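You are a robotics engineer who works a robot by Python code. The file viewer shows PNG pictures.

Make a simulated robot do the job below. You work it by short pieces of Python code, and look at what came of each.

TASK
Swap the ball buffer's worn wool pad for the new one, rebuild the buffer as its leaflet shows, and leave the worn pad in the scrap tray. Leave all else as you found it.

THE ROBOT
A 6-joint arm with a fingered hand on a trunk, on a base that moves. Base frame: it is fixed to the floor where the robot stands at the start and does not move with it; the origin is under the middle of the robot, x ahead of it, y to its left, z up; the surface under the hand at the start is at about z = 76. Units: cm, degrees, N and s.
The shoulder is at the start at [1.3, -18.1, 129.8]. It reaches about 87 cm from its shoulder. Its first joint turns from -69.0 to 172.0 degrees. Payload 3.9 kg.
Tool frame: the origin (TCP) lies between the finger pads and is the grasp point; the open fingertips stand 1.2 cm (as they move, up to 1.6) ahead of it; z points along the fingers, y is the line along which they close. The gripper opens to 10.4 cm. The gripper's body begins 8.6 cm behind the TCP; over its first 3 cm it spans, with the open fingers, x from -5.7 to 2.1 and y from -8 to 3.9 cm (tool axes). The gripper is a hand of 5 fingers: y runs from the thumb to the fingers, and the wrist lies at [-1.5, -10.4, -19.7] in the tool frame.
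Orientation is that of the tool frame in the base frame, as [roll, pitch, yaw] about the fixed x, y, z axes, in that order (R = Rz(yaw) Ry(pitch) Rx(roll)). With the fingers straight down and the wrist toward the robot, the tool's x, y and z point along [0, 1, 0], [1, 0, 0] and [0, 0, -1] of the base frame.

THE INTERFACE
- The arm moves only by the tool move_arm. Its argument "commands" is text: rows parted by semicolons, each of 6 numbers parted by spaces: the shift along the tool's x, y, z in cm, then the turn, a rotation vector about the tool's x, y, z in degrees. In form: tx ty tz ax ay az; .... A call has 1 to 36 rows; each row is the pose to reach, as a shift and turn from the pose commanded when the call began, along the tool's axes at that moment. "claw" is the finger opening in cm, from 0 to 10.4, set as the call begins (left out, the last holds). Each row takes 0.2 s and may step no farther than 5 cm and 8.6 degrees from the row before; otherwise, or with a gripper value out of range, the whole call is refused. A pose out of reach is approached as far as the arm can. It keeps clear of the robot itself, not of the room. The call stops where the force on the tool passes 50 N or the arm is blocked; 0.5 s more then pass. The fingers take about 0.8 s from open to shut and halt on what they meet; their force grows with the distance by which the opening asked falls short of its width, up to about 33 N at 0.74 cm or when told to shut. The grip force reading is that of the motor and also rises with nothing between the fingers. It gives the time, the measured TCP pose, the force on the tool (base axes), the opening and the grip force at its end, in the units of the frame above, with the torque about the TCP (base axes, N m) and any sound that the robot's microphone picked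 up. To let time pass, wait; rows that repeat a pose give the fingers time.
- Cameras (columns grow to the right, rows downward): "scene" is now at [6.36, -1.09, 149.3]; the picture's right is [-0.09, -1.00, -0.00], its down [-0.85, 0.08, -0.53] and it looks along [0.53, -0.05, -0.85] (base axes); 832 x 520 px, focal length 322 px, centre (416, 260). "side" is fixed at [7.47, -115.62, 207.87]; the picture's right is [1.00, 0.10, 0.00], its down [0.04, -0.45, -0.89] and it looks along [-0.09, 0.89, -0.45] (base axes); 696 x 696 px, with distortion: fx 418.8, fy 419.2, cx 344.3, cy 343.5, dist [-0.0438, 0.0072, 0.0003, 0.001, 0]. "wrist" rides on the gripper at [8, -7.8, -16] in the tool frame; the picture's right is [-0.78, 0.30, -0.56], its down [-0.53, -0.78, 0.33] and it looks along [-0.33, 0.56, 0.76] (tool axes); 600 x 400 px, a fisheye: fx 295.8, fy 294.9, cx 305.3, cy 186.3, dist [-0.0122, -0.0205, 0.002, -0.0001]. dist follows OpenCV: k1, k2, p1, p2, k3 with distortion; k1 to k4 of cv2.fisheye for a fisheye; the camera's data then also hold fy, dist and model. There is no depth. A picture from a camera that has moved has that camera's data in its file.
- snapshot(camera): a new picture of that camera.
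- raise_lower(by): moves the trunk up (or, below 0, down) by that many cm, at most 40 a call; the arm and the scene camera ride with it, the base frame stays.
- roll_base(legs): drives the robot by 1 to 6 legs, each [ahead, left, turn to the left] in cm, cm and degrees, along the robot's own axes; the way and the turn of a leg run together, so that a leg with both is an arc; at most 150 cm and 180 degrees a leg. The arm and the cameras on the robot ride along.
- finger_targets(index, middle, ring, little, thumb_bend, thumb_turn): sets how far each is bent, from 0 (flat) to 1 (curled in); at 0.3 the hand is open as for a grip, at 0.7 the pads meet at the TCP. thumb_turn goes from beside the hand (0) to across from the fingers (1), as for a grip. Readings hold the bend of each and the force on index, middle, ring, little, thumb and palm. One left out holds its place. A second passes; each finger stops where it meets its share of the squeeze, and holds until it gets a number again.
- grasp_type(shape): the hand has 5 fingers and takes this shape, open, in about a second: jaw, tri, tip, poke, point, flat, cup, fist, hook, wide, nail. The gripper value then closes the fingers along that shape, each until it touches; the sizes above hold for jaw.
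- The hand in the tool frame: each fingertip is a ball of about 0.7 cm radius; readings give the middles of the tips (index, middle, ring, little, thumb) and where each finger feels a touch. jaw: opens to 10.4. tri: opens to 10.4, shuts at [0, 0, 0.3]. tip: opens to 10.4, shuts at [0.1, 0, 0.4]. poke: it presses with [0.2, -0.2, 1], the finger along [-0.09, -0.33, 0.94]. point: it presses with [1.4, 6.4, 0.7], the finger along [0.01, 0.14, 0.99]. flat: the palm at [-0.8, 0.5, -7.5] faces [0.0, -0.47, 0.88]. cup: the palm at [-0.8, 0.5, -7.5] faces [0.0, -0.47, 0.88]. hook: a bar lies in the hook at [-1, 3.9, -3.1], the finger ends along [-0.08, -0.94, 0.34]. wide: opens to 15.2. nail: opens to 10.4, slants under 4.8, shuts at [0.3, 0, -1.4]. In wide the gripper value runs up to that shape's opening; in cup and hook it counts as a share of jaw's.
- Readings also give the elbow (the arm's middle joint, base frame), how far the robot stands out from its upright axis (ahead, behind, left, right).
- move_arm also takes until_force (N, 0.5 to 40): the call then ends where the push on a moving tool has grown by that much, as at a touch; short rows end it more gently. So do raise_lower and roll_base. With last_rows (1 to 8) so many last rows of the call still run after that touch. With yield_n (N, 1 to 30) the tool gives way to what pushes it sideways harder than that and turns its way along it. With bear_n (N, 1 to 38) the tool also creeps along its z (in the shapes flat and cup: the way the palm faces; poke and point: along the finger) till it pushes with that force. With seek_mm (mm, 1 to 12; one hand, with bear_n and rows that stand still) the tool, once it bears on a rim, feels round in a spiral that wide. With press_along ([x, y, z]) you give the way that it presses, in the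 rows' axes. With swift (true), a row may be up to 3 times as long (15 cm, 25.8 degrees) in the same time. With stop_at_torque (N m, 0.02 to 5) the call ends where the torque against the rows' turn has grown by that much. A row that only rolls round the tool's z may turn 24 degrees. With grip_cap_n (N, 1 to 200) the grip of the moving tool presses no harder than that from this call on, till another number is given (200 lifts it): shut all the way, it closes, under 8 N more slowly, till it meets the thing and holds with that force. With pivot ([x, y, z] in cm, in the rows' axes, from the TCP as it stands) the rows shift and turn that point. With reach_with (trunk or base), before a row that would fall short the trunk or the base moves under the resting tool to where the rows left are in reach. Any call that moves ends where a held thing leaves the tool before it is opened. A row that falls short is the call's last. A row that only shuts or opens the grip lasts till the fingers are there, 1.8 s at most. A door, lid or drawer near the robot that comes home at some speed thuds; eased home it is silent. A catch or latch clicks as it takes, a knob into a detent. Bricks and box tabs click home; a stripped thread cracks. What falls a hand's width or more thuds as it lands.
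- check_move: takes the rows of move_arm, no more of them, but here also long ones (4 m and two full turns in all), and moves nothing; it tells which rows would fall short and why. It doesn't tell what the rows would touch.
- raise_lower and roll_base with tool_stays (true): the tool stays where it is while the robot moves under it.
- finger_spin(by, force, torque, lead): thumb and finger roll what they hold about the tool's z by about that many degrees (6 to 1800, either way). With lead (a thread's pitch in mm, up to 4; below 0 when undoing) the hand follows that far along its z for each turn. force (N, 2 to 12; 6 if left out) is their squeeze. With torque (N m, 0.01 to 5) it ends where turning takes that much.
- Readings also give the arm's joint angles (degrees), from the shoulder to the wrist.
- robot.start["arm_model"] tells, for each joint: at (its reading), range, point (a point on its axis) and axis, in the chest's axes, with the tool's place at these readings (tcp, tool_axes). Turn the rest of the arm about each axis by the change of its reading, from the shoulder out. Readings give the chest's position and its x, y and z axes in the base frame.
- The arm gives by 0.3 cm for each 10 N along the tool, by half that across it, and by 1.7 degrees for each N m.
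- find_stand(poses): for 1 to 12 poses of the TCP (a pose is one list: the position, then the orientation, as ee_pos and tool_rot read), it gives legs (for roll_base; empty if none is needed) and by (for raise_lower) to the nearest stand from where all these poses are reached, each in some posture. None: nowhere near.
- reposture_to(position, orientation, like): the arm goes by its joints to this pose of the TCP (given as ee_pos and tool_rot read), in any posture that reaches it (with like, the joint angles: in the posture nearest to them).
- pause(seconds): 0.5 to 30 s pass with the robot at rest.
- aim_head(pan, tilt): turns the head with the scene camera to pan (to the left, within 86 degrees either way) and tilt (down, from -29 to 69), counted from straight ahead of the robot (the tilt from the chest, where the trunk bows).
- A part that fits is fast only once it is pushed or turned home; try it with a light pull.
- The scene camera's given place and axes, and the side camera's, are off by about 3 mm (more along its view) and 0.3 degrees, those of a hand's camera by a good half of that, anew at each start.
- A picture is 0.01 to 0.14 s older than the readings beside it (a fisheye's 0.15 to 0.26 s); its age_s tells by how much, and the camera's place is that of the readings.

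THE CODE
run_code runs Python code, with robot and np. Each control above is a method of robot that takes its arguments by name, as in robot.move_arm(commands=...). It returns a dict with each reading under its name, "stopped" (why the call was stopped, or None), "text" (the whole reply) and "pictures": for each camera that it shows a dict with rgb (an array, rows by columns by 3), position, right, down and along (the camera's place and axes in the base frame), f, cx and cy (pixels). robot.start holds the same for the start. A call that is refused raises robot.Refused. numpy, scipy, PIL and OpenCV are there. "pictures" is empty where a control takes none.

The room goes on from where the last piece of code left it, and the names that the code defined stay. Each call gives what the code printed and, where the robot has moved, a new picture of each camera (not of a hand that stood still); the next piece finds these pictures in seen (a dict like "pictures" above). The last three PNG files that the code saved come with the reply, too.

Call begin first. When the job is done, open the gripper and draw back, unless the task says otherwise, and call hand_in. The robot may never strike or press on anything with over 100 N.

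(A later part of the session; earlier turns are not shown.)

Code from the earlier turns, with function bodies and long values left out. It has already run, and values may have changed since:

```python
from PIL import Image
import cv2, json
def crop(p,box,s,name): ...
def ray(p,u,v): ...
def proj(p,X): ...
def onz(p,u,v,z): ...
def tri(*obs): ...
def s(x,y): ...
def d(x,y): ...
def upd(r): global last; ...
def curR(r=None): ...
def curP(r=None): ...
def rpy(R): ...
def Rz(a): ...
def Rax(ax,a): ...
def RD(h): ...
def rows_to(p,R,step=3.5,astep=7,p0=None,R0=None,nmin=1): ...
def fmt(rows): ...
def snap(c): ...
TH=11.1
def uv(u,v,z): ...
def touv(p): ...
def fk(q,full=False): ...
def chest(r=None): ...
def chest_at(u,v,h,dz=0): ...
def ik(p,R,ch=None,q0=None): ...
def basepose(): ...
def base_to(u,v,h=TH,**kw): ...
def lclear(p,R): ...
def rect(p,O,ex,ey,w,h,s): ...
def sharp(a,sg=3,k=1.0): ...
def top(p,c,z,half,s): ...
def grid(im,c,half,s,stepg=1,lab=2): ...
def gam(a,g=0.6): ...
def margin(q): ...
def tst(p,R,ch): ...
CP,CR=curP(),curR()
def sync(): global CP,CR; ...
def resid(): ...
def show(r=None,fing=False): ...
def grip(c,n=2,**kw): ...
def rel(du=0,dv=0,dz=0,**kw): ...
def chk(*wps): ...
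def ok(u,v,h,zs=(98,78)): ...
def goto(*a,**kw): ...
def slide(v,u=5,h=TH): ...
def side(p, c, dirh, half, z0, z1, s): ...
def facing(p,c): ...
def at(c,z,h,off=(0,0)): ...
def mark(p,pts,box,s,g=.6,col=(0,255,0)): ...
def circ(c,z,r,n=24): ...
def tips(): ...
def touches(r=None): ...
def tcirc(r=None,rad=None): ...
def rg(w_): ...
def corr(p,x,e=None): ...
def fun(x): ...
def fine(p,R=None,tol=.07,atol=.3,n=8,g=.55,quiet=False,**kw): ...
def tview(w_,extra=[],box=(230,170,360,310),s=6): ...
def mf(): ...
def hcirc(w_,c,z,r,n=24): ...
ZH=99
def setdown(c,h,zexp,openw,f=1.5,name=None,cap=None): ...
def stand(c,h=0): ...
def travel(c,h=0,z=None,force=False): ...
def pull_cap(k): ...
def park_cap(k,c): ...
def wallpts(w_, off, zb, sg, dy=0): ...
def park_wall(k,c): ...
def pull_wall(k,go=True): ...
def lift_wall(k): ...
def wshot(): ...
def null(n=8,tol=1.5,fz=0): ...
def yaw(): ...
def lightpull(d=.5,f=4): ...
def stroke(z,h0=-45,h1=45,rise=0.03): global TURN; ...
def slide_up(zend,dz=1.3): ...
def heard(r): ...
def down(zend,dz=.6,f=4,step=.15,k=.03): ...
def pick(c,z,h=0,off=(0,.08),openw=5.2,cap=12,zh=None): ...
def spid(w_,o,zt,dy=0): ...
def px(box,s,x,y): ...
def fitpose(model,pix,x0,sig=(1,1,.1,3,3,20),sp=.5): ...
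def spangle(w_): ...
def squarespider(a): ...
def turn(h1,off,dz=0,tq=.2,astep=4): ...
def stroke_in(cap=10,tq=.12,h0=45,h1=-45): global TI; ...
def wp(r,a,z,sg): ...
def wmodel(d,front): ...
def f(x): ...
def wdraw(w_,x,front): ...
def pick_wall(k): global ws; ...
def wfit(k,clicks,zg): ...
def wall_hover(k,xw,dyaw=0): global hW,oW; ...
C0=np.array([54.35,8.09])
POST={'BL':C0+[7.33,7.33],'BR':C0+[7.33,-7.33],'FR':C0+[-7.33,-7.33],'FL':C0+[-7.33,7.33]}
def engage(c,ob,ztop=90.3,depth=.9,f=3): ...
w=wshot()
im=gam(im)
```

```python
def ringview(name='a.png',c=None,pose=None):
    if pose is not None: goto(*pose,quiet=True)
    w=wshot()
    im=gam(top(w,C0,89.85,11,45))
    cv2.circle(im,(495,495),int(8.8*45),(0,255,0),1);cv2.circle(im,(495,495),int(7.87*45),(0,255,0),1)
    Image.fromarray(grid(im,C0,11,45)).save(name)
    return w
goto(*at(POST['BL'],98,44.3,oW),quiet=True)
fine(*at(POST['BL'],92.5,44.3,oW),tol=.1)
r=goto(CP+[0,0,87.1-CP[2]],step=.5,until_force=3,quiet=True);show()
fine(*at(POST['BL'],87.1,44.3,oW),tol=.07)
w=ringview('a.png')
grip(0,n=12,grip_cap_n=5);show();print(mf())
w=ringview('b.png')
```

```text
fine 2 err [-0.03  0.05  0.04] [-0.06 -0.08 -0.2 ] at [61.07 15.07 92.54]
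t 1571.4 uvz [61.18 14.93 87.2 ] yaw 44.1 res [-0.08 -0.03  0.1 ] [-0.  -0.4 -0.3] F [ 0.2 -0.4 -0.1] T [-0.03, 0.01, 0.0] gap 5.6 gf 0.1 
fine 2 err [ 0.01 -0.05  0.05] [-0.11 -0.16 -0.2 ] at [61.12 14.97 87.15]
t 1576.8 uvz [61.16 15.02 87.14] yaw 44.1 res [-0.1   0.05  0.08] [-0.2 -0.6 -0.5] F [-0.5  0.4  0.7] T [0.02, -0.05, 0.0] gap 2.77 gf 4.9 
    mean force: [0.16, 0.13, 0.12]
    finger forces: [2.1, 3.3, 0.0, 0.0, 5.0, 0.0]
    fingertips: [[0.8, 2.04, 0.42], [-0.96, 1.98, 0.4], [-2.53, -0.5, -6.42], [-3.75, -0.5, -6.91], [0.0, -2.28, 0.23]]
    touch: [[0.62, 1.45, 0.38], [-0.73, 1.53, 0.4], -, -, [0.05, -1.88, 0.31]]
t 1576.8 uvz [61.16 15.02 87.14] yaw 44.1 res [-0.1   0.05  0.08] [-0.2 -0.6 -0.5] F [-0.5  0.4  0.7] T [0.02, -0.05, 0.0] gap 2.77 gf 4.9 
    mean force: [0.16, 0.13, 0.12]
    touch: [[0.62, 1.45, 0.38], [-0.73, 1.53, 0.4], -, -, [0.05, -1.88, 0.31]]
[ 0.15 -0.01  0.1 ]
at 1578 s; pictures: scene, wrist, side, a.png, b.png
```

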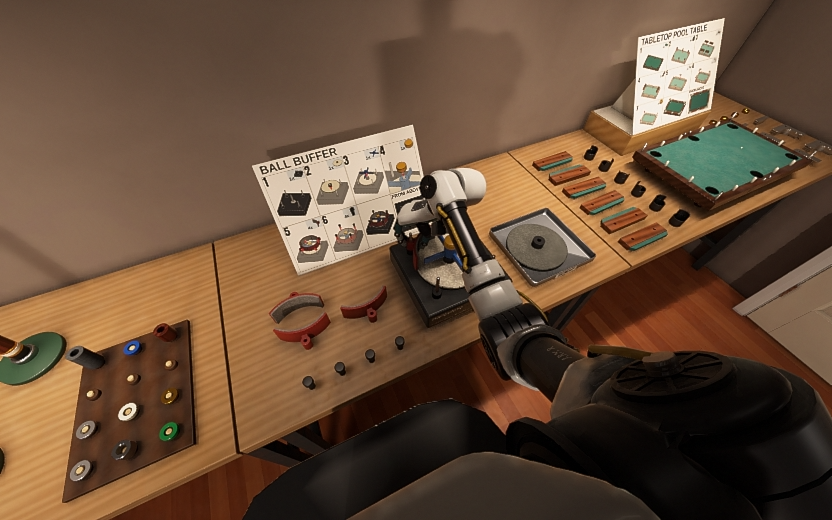

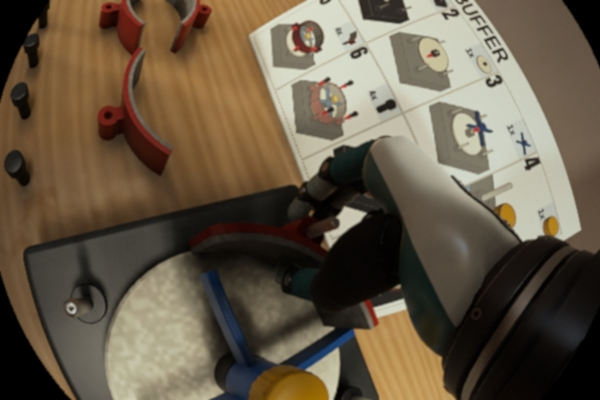

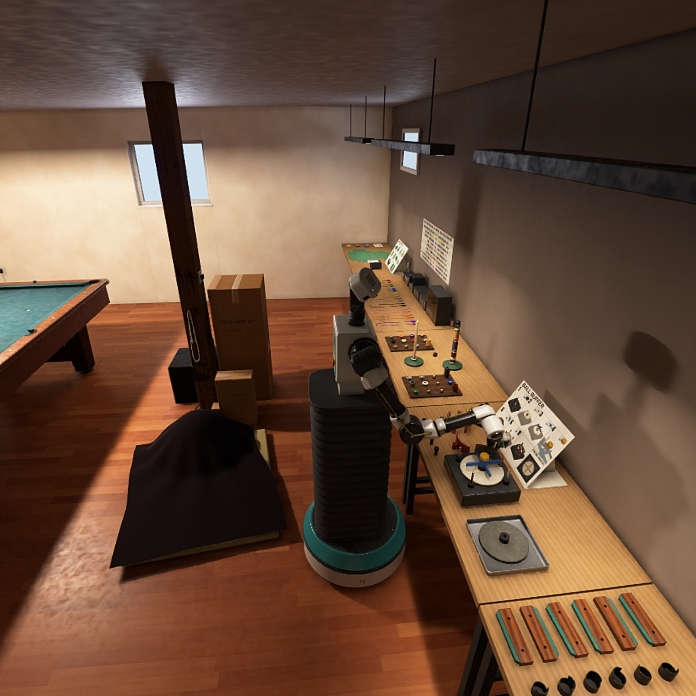

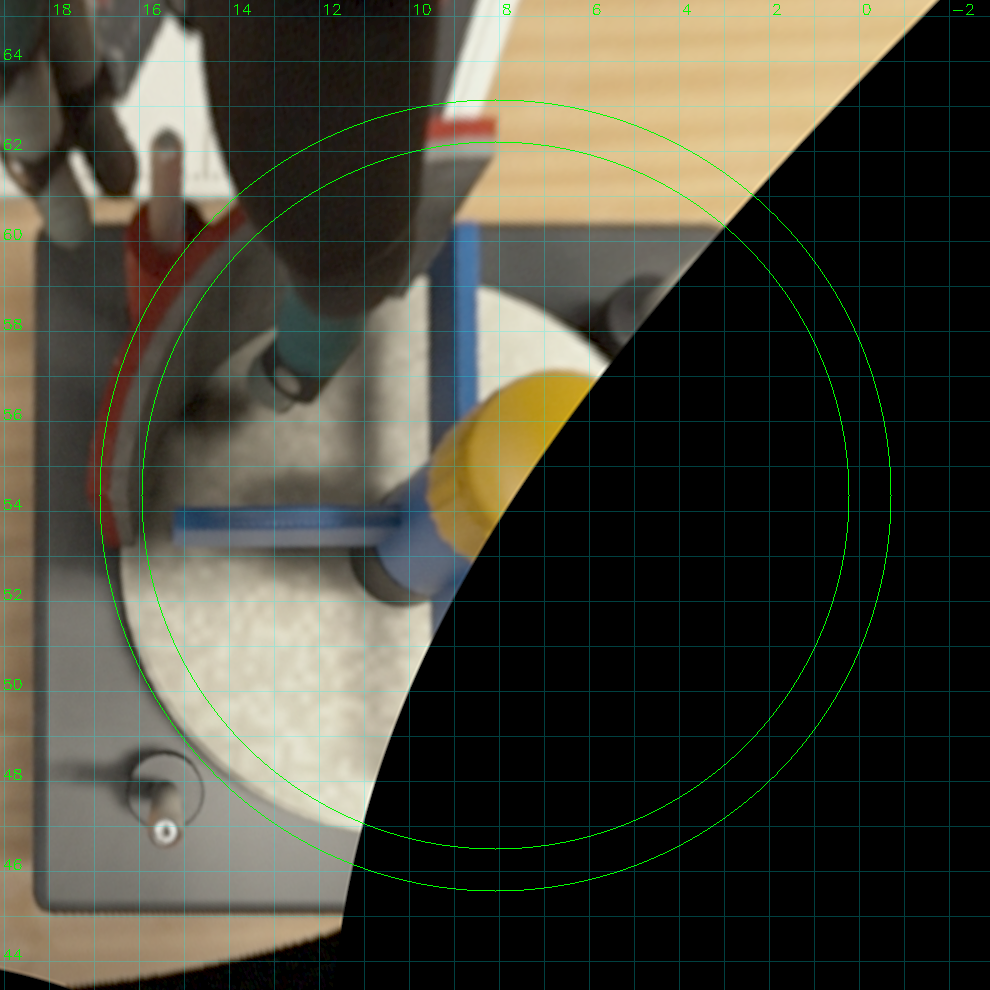

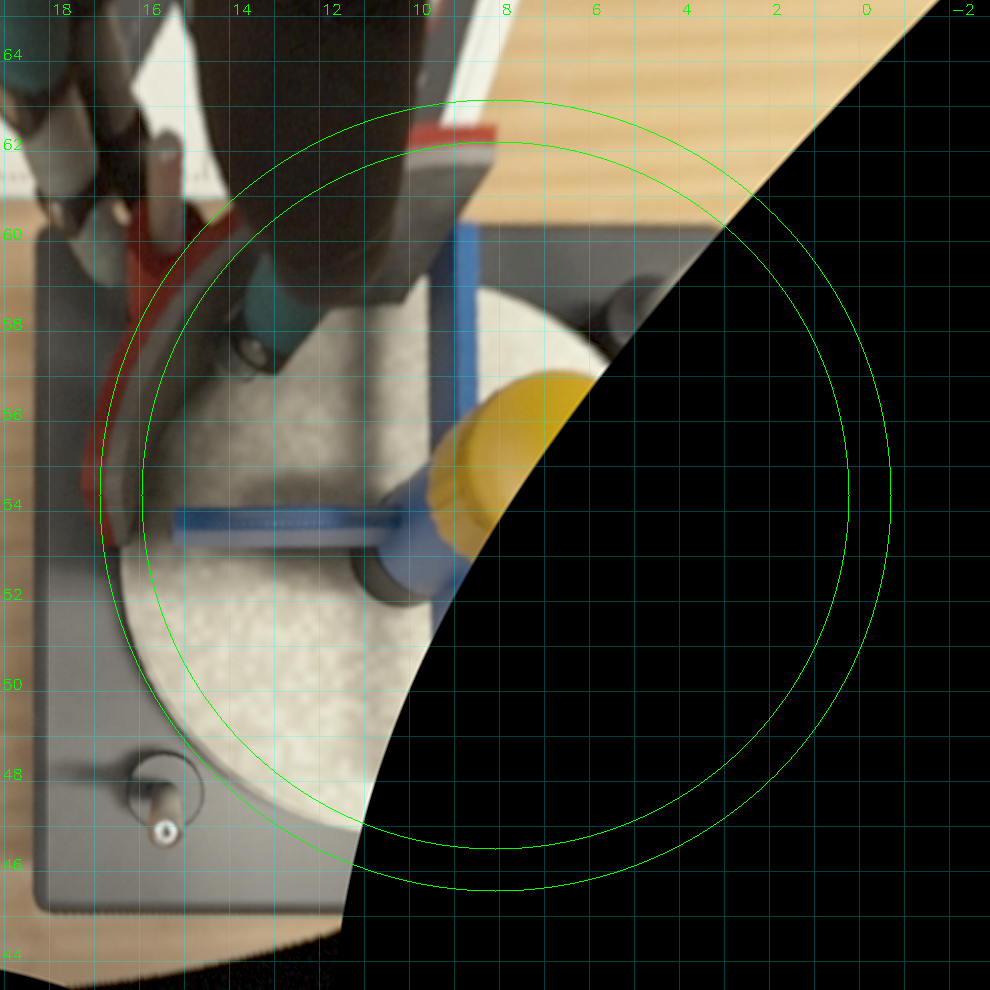

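```python
hc=np.degrees(np.arctan2(CR[1,1],CR[0,1]))-TH;print(hc)
r=turn(hc+3.2,oW,astep=1);show();print(mf())
w=ringview('a.png')
```

```text
44.63053621370673
t 1579.1 uvz [61.11 14.96 87.13] yaw 47.6 res [-0.16  0.03  0.08] [ 0.  -0.5 -0.2] F [1.  0.4 2.1] T [0.01, 0.02, 0.0] gap 2.6 gf 5.0 
    touch: [[0.57, 1.45, 0.44], [-0.71, 1.5, 0.36], -, -, [-0.1, -1.68, 0.34]]
[1.22 0.69 2.11]
at 1580 s; pictures: scene, wrist, side, a.png
```

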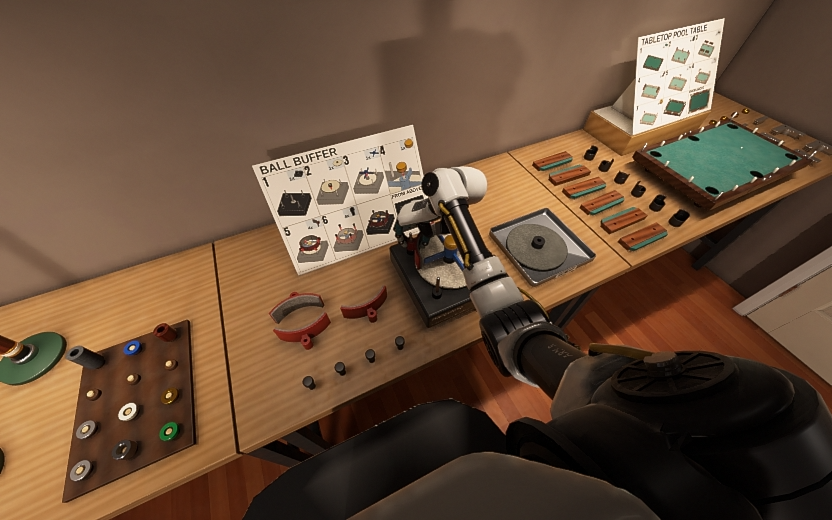

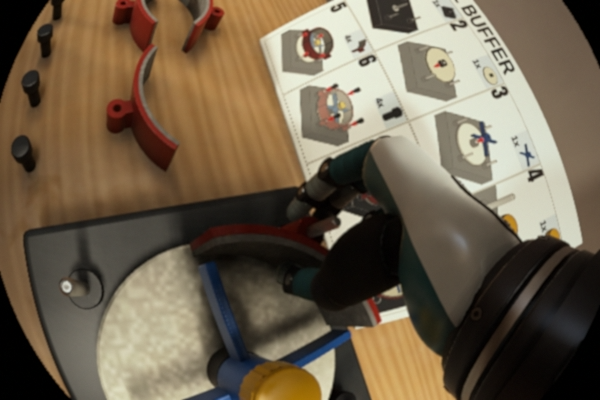

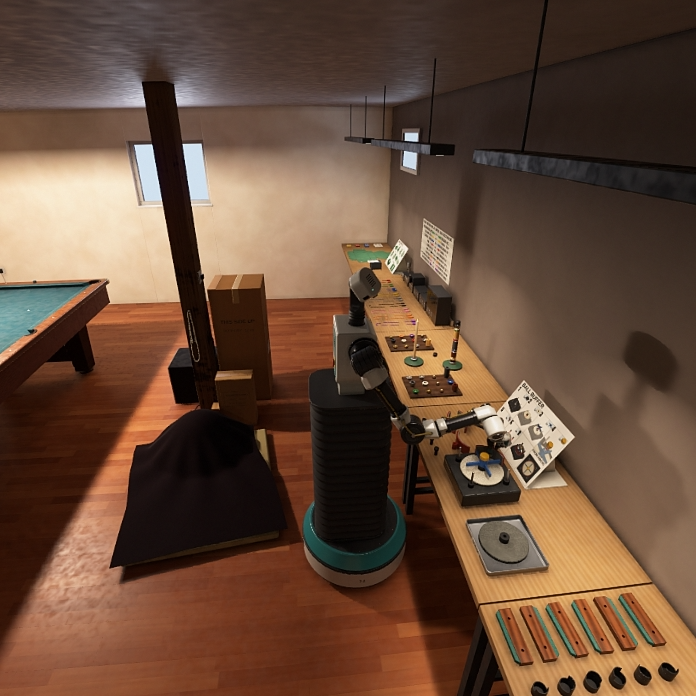

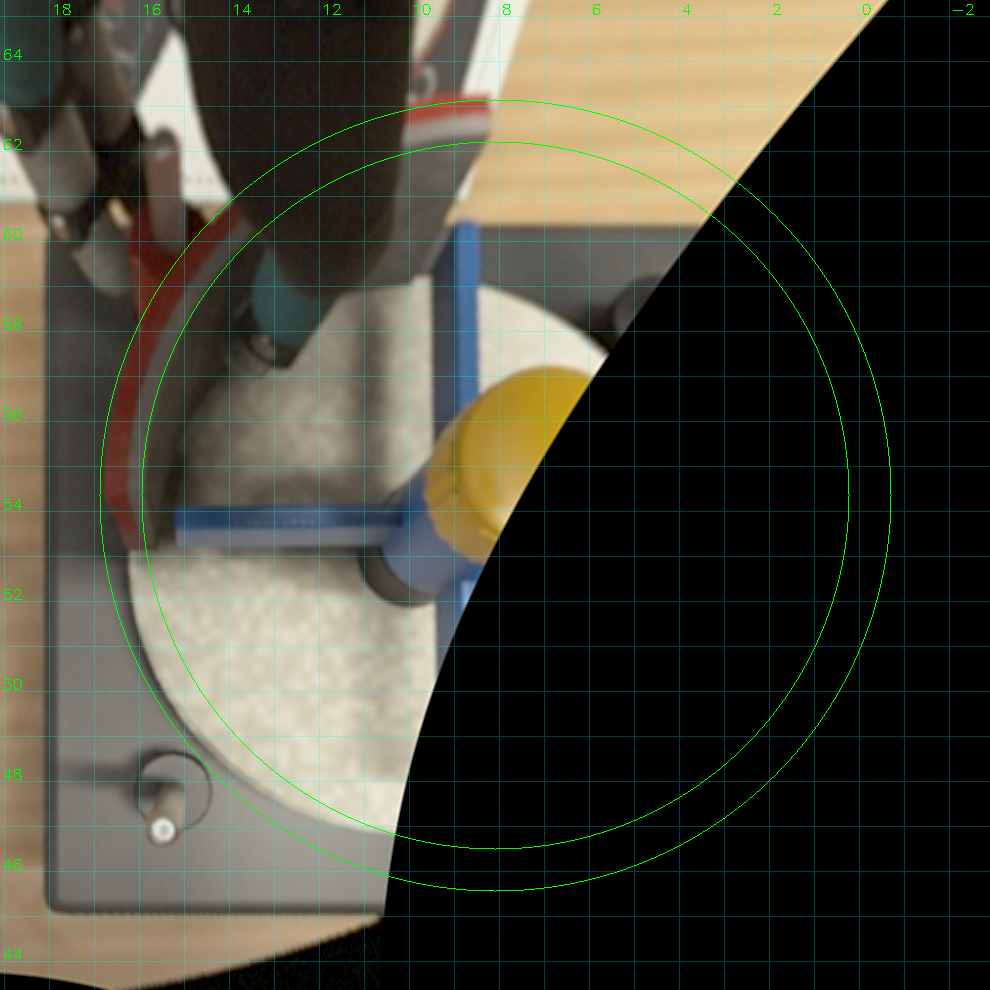

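```python
rel(du=.05,dv=.03,dz=.05,quiet=True)
r=turn(hc+2.2,oW,astep=1);show();print(mf())
w=ringview('a.png')
grip(3.4,n=5);grip(5.6,n=4)
w=ringview('b.png')
```

```text
t 1581.6 uvz [61.11 14.92 87.03] yaw 46.7 res [-0.21 -0.05 -0.07] [ 0.1 -0.3 -0.1] F [ 0.4  0.1 -0.2] T [-0.02, -0.02, -0.01] gap 2.56 gf 4.5 
    touch: [[0.65, 1.41, 0.37], [-0.7, 1.48, 0.43], -, -, [0.01, -1.79, 0.26]]
[-0.84  0.53 -0.31]
t 1584.6 uvz [61.12 14.87 87.04] yaw 46.7 res [-0.2  -0.11 -0.06] [ 0.1 -0.3 -0.1] F [-0.6  0.2 -0.2] T [-0.03, 0.01, 0.03] gap 3.25 gf 0.1 
    mean force: [-0.17, 0.12, -0.09]
    finger forces: [0.0, 0.0, 0.1, 0.0, 0.2, 0.1]
    fingertips: [[0.86, 2.41, 0.39], [-0.88, 2.41, 0.49], [-2.47, -0.66, -5.61], [-3.58, -0.82, -6.14], [-0.01, -2.53, 0.34]]
t 1586.2 uvz [61.12 14.87 87.04] yaw 46.7 res [-0.2  -0.11 -0.06] [ 0.1 -0.3 -0.1] F [-0.3 -1.  -0.4] T [-0.01, 0.0, 0.0] gap 5.47 gf 0.0 
    mean force: [-0.04, -0.09, -0.05]
    finger forces: [0.1, 0.0, 0.1, 0.0, 0.1, 0.0]
    fingertips: [[0.81, 3.5, 0.3], [-0.83, 3.53, 0.42], [-2.47, -0.66, -5.61], [-3.58, -0.82, -6.14], [0.0, -3.62, 0.27]]
at 1587 s; pictures: scene, wrist, side, a.png, b.png
```

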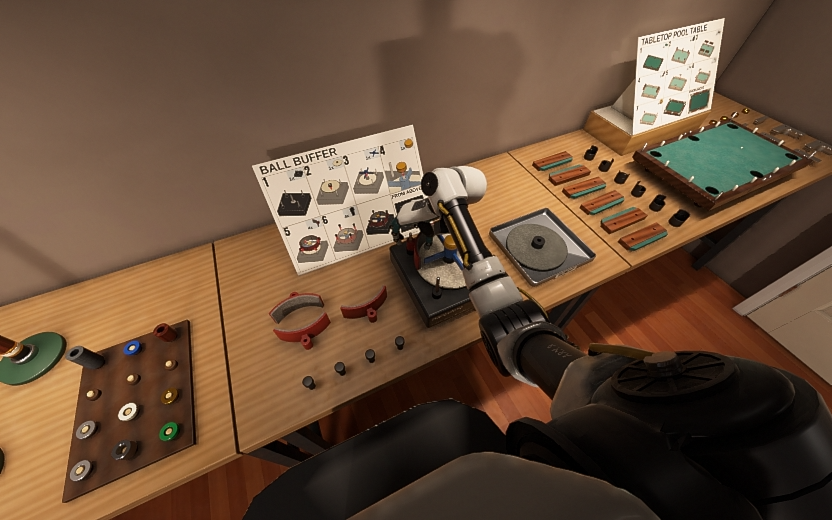

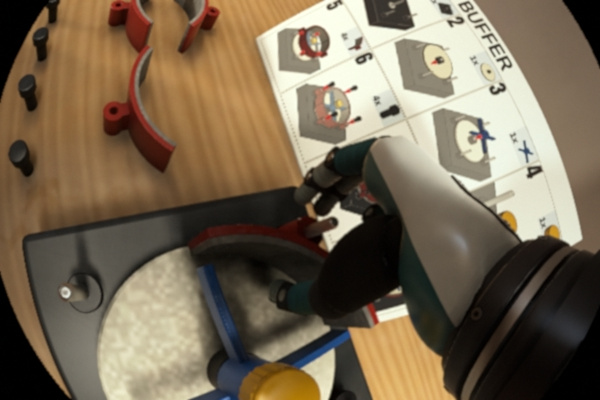

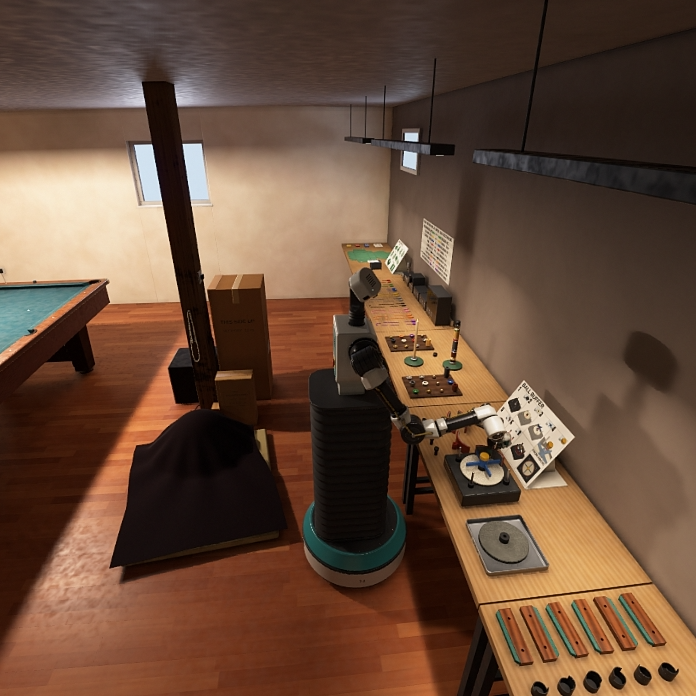

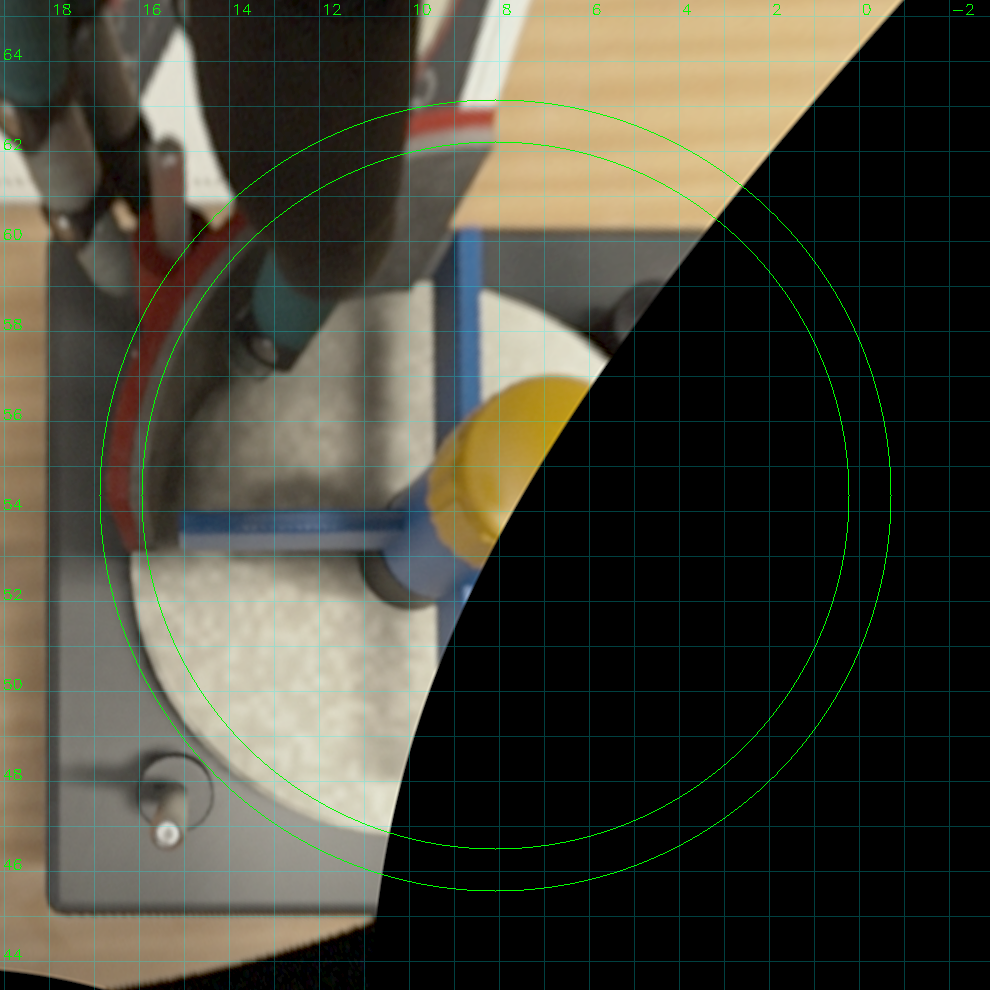

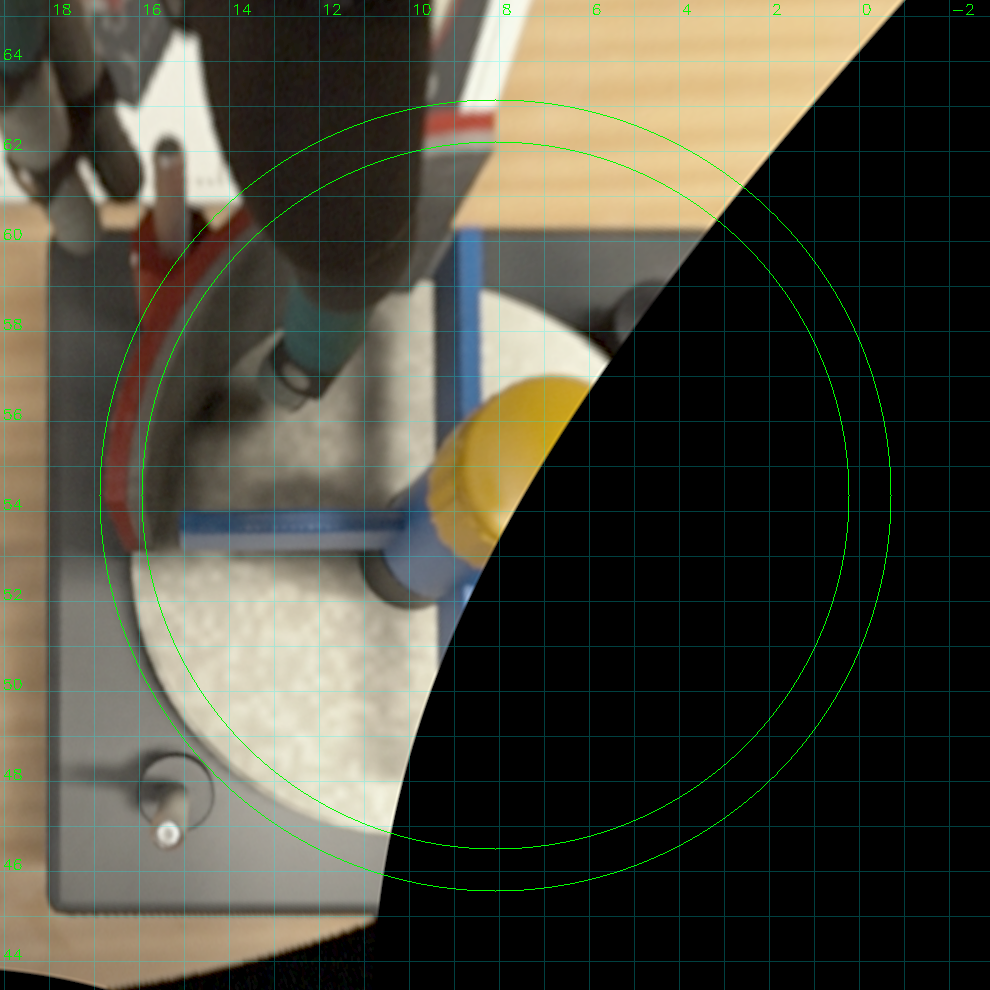

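```python
r=goto(CP+[0,0,94-CP[2]],step=.6,until_force=4,quiet=True);show()
rel(dz=ZH-CP[2],quiet=True)
TOPPOSE=at(np.array(C0)+[7,-8],98,0)
w=ringview('a.png',pose=TOPPOSE)
```

```text
t 1589.9 uvz [61.15 14.83 94.09] yaw 46.7 res [-0.17 -0.14  0.09] [ 0.1 -0.4 -0.1] F [-0.2 -1.3  0. ] T [0.0, 0.02, -0.03] gap 5.47 gf 0.0
at 1593 s; pictures: scene, wrist, side, a.png
```

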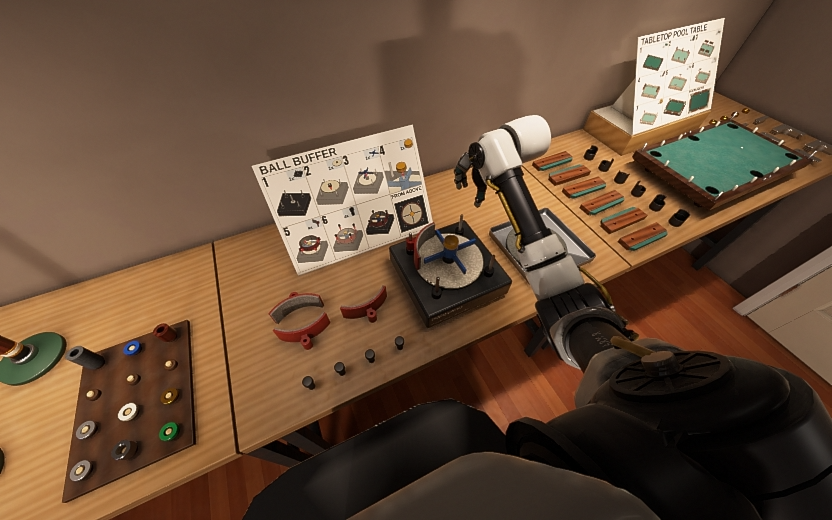

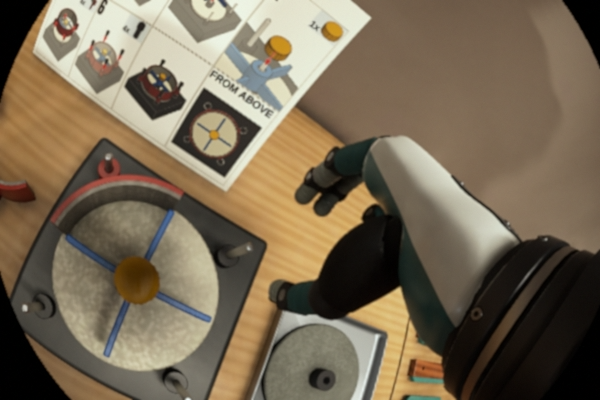

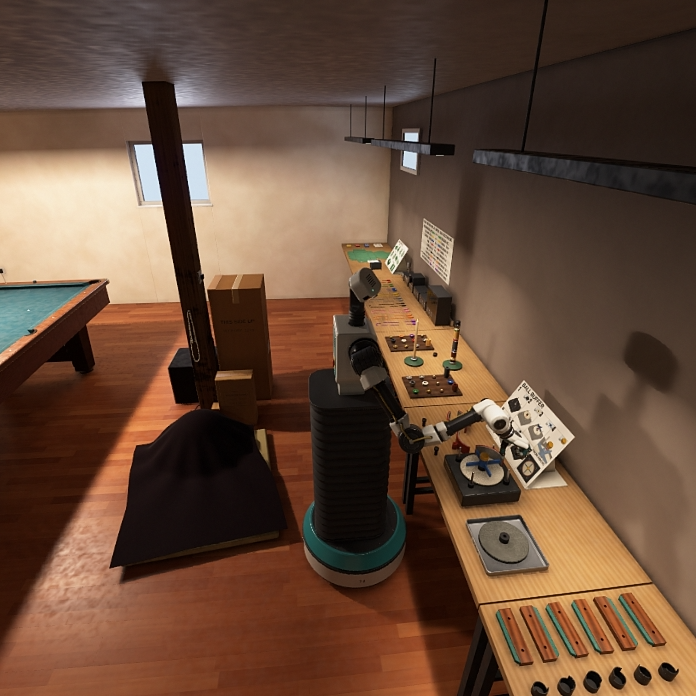

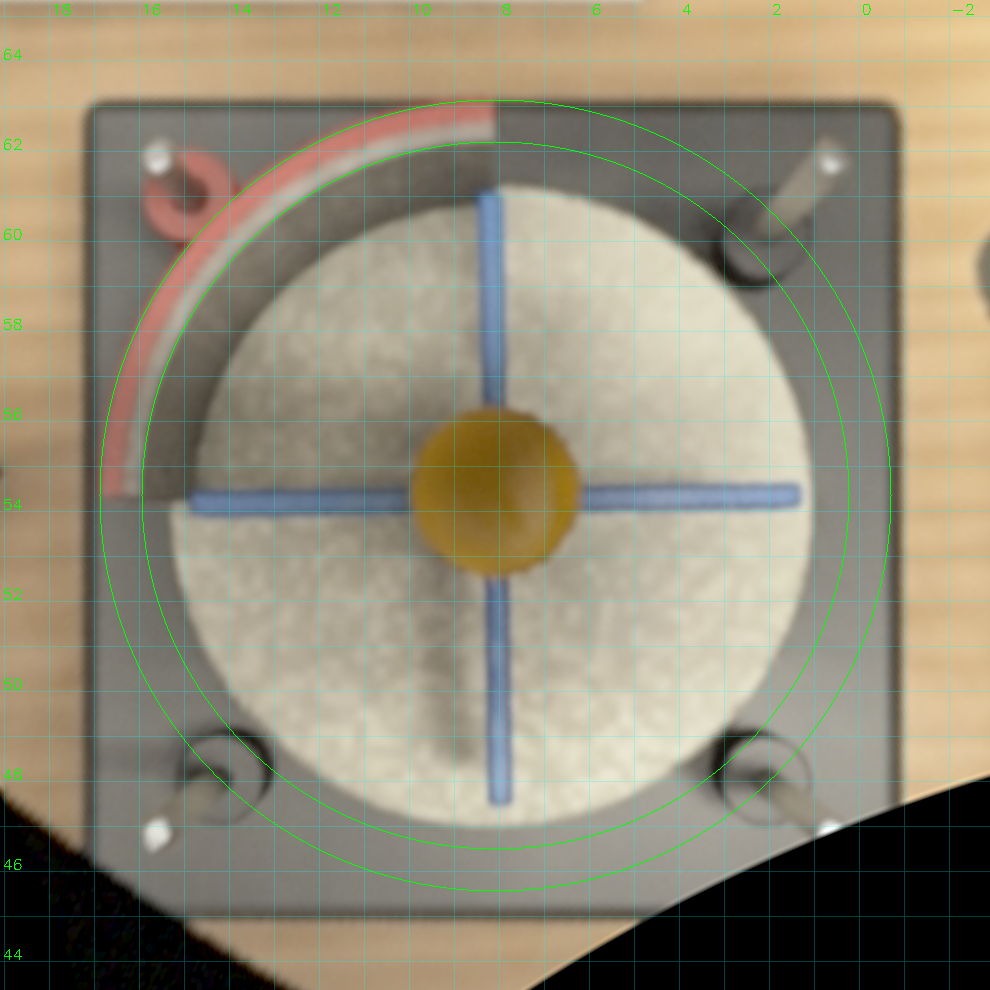

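```python
rel(dz=ZH-CP[2],quiet=True)
pick_wall('BR')
```

```text
base (array([ 5.65, 81.13]), 10.4) None
fine 3 err [ 0.1  -0.09  0.12] [0.3  0.05 0.09] at [63.99 46.99 83.02]
fine 5 err [ 0.03  0.09 -0.11] [ 0.35 -0.24  0.29] at [63.93 47.17 78.29]
t 1612.7 uvz [63.91 47.18 78.26] yaw -0.8 res [ 0.17 -0.07 -0.07] [ 0.1 -0.3  0.2] F [-0.1  0.1 -0.9] T [0.01, -0.05, -0.01] gap 2.6 gf 12.0 
    mean force: [0.01, -0.01, 0.15]
    finger forces: [5.3, 5.7, 0.0, 0.0, 11.0, 0.0]
    fingertips: [[0.92, 1.85, 0.44], [-0.92, 2.07, 0.21], [-2.54, -0.64, -6.35], [-3.69, -0.62, -6.99], [-0.02, -2.27, 0.3]]
    touch: [[0.58, 1.59, 0.45], [-0.63, 1.59, 0.31], -, -, [0.14, -1.59, 0.24]]
[0.02 0.17 0.54]
t 1615.8 uvz [63.85 47.19 81.27] yaw -1.0 res [ 0.11 -0.06 -0.06] [ 0.1 -0.3  0. ] F [ 0.9  0.3 -0.7] T [0.02, 0.01, 0.0] gap 2.6 gf 11.7 
    finger forces: [5.2, 5.9, 0.0, 0.0, 10.9, 0.1]
    fingertips: [[0.92, 1.85, 0.44], [-0.92, 2.07, 0.21], [-2.56, -0.55, -6.48], [-3.7, -0.56, -7.15], [-0.02, -2.27, 0.3]]
    touch: [[0.66, 1.52, 0.41], [-0.73, 1.66, 0.34], -, -, [0.07, -1.55, 0.22]]
[-0.17  0.04 -0.41]
grasp z 78.24707142117822
at 1617 s; pictures: scene, wrist, side, b.png, a.png
```

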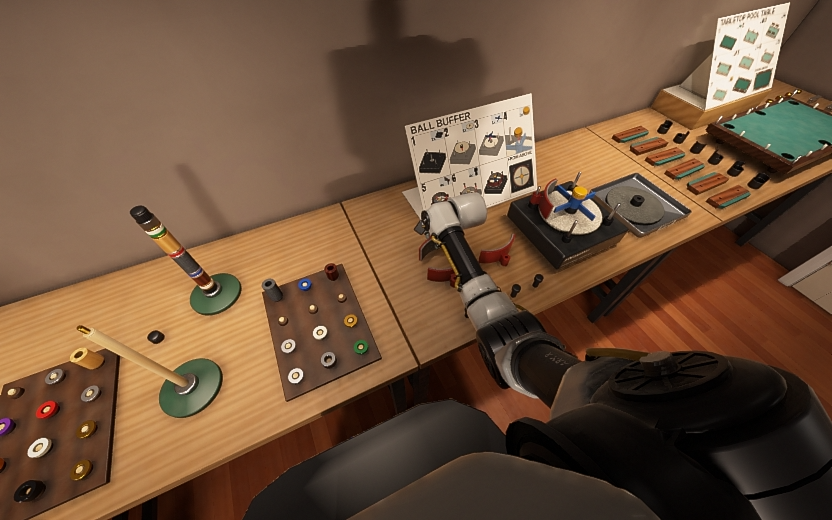

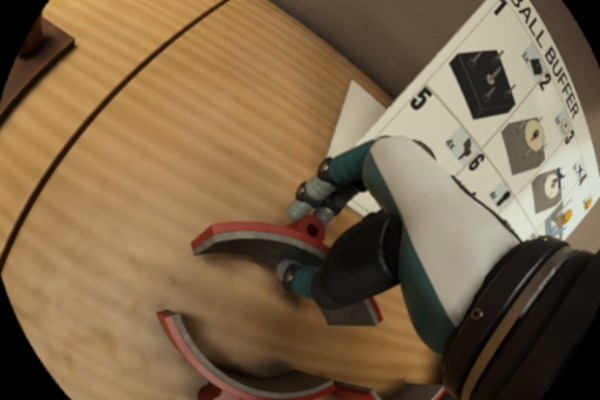

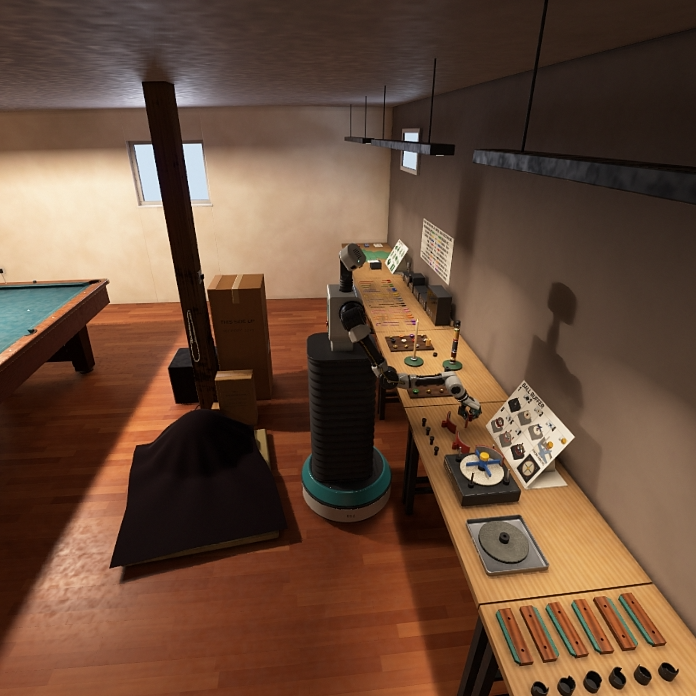

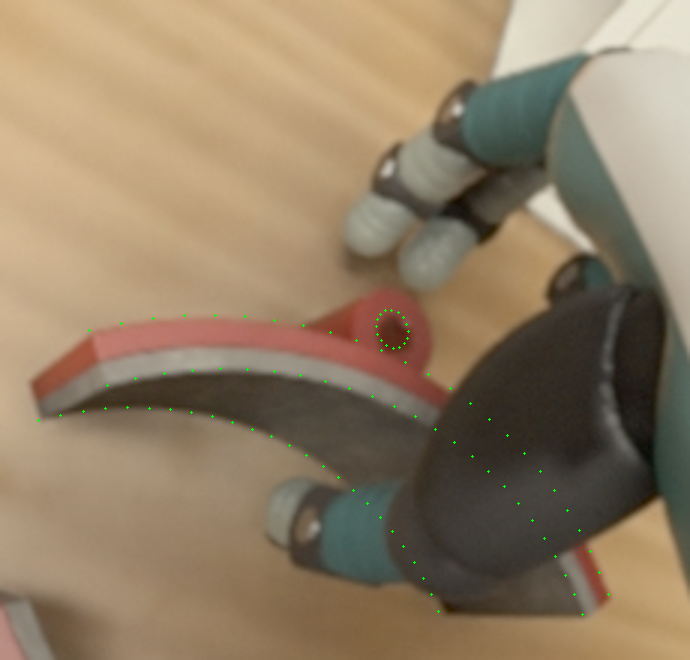

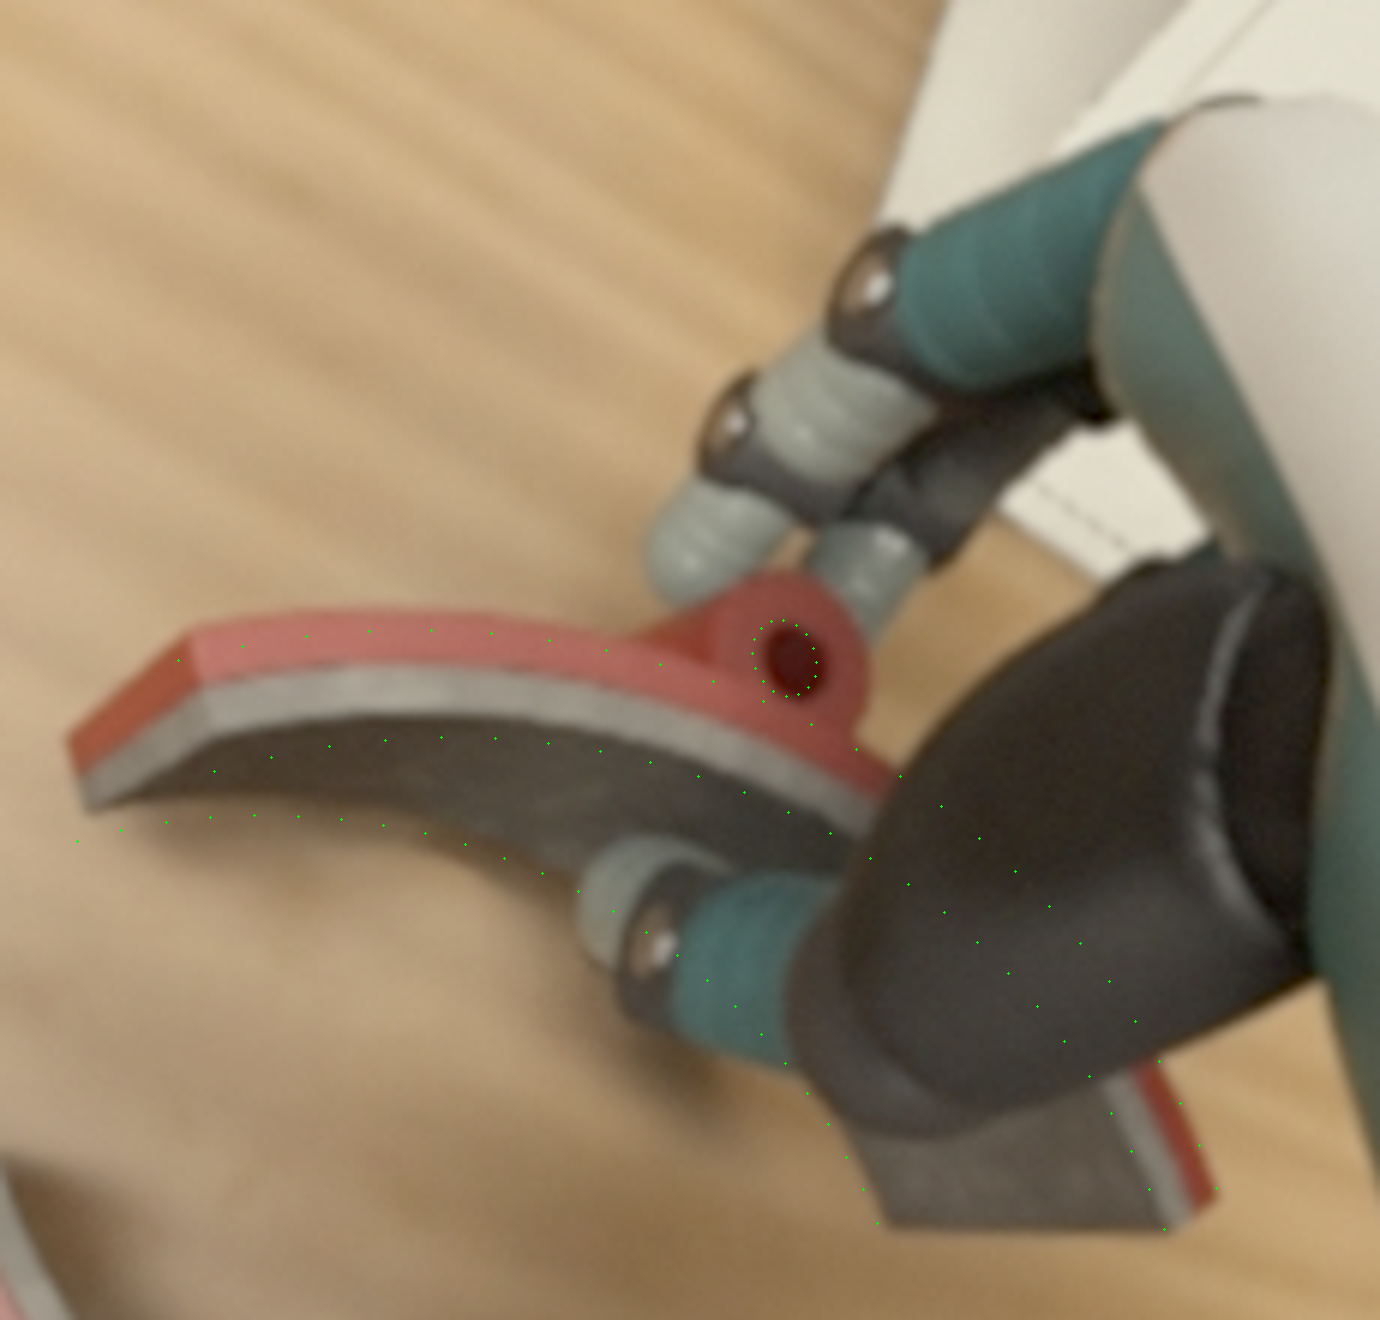

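```python
xw=wfit('BR',[(795,663),(188,633),(218,738),(90,812),(889,1229),(1176,1232)],78.25)
ob=wall_hover('BR',xw)
w=ringview('b.png');show()
```

```text
pose [-0.14  0.84 -0.76 -0.3  -0.78  1.71] dims [ 8.83  7.97 -2.03  2.95 44.58] sd [0.03 0.03 0.06 0.35 0.34 0.18] res [ 0.5 -0.6  0.1  0.1  0.  -0.3 -0.4  0.6  0.1 -0.2 -0.3  0.4]
base (array([ 6.33, 43.02]), 10.6) None
fine 7 err [-0.13 -0.09 -0.04] [-0.14 -0.03  0.09] at [61.05  1.38 93.1 ]
lug bottom [61.63  0.71 90.97] post [61.68  0.76] zb 2.2427224504774856
t 1630.5 uvz [61.07  1.37 93.12] yaw -43.2 res [-0.03 -0.25 -0.12] [-0.3 -0.1  0.1] F [ 0.   0.2 -0.3] T [0.01, -0.03, 0.02] gap 2.7 gf 11.8 
    mean force: [0.03, 0.17, -0.57]
    touch: [[0.49, 1.65, 0.43], [-0.69, 1.57, 0.34], -, -, [0.03, -1.67, 0.27]]
at 1630 s; pictures: scene, wrist, side, a.png, b.png
```

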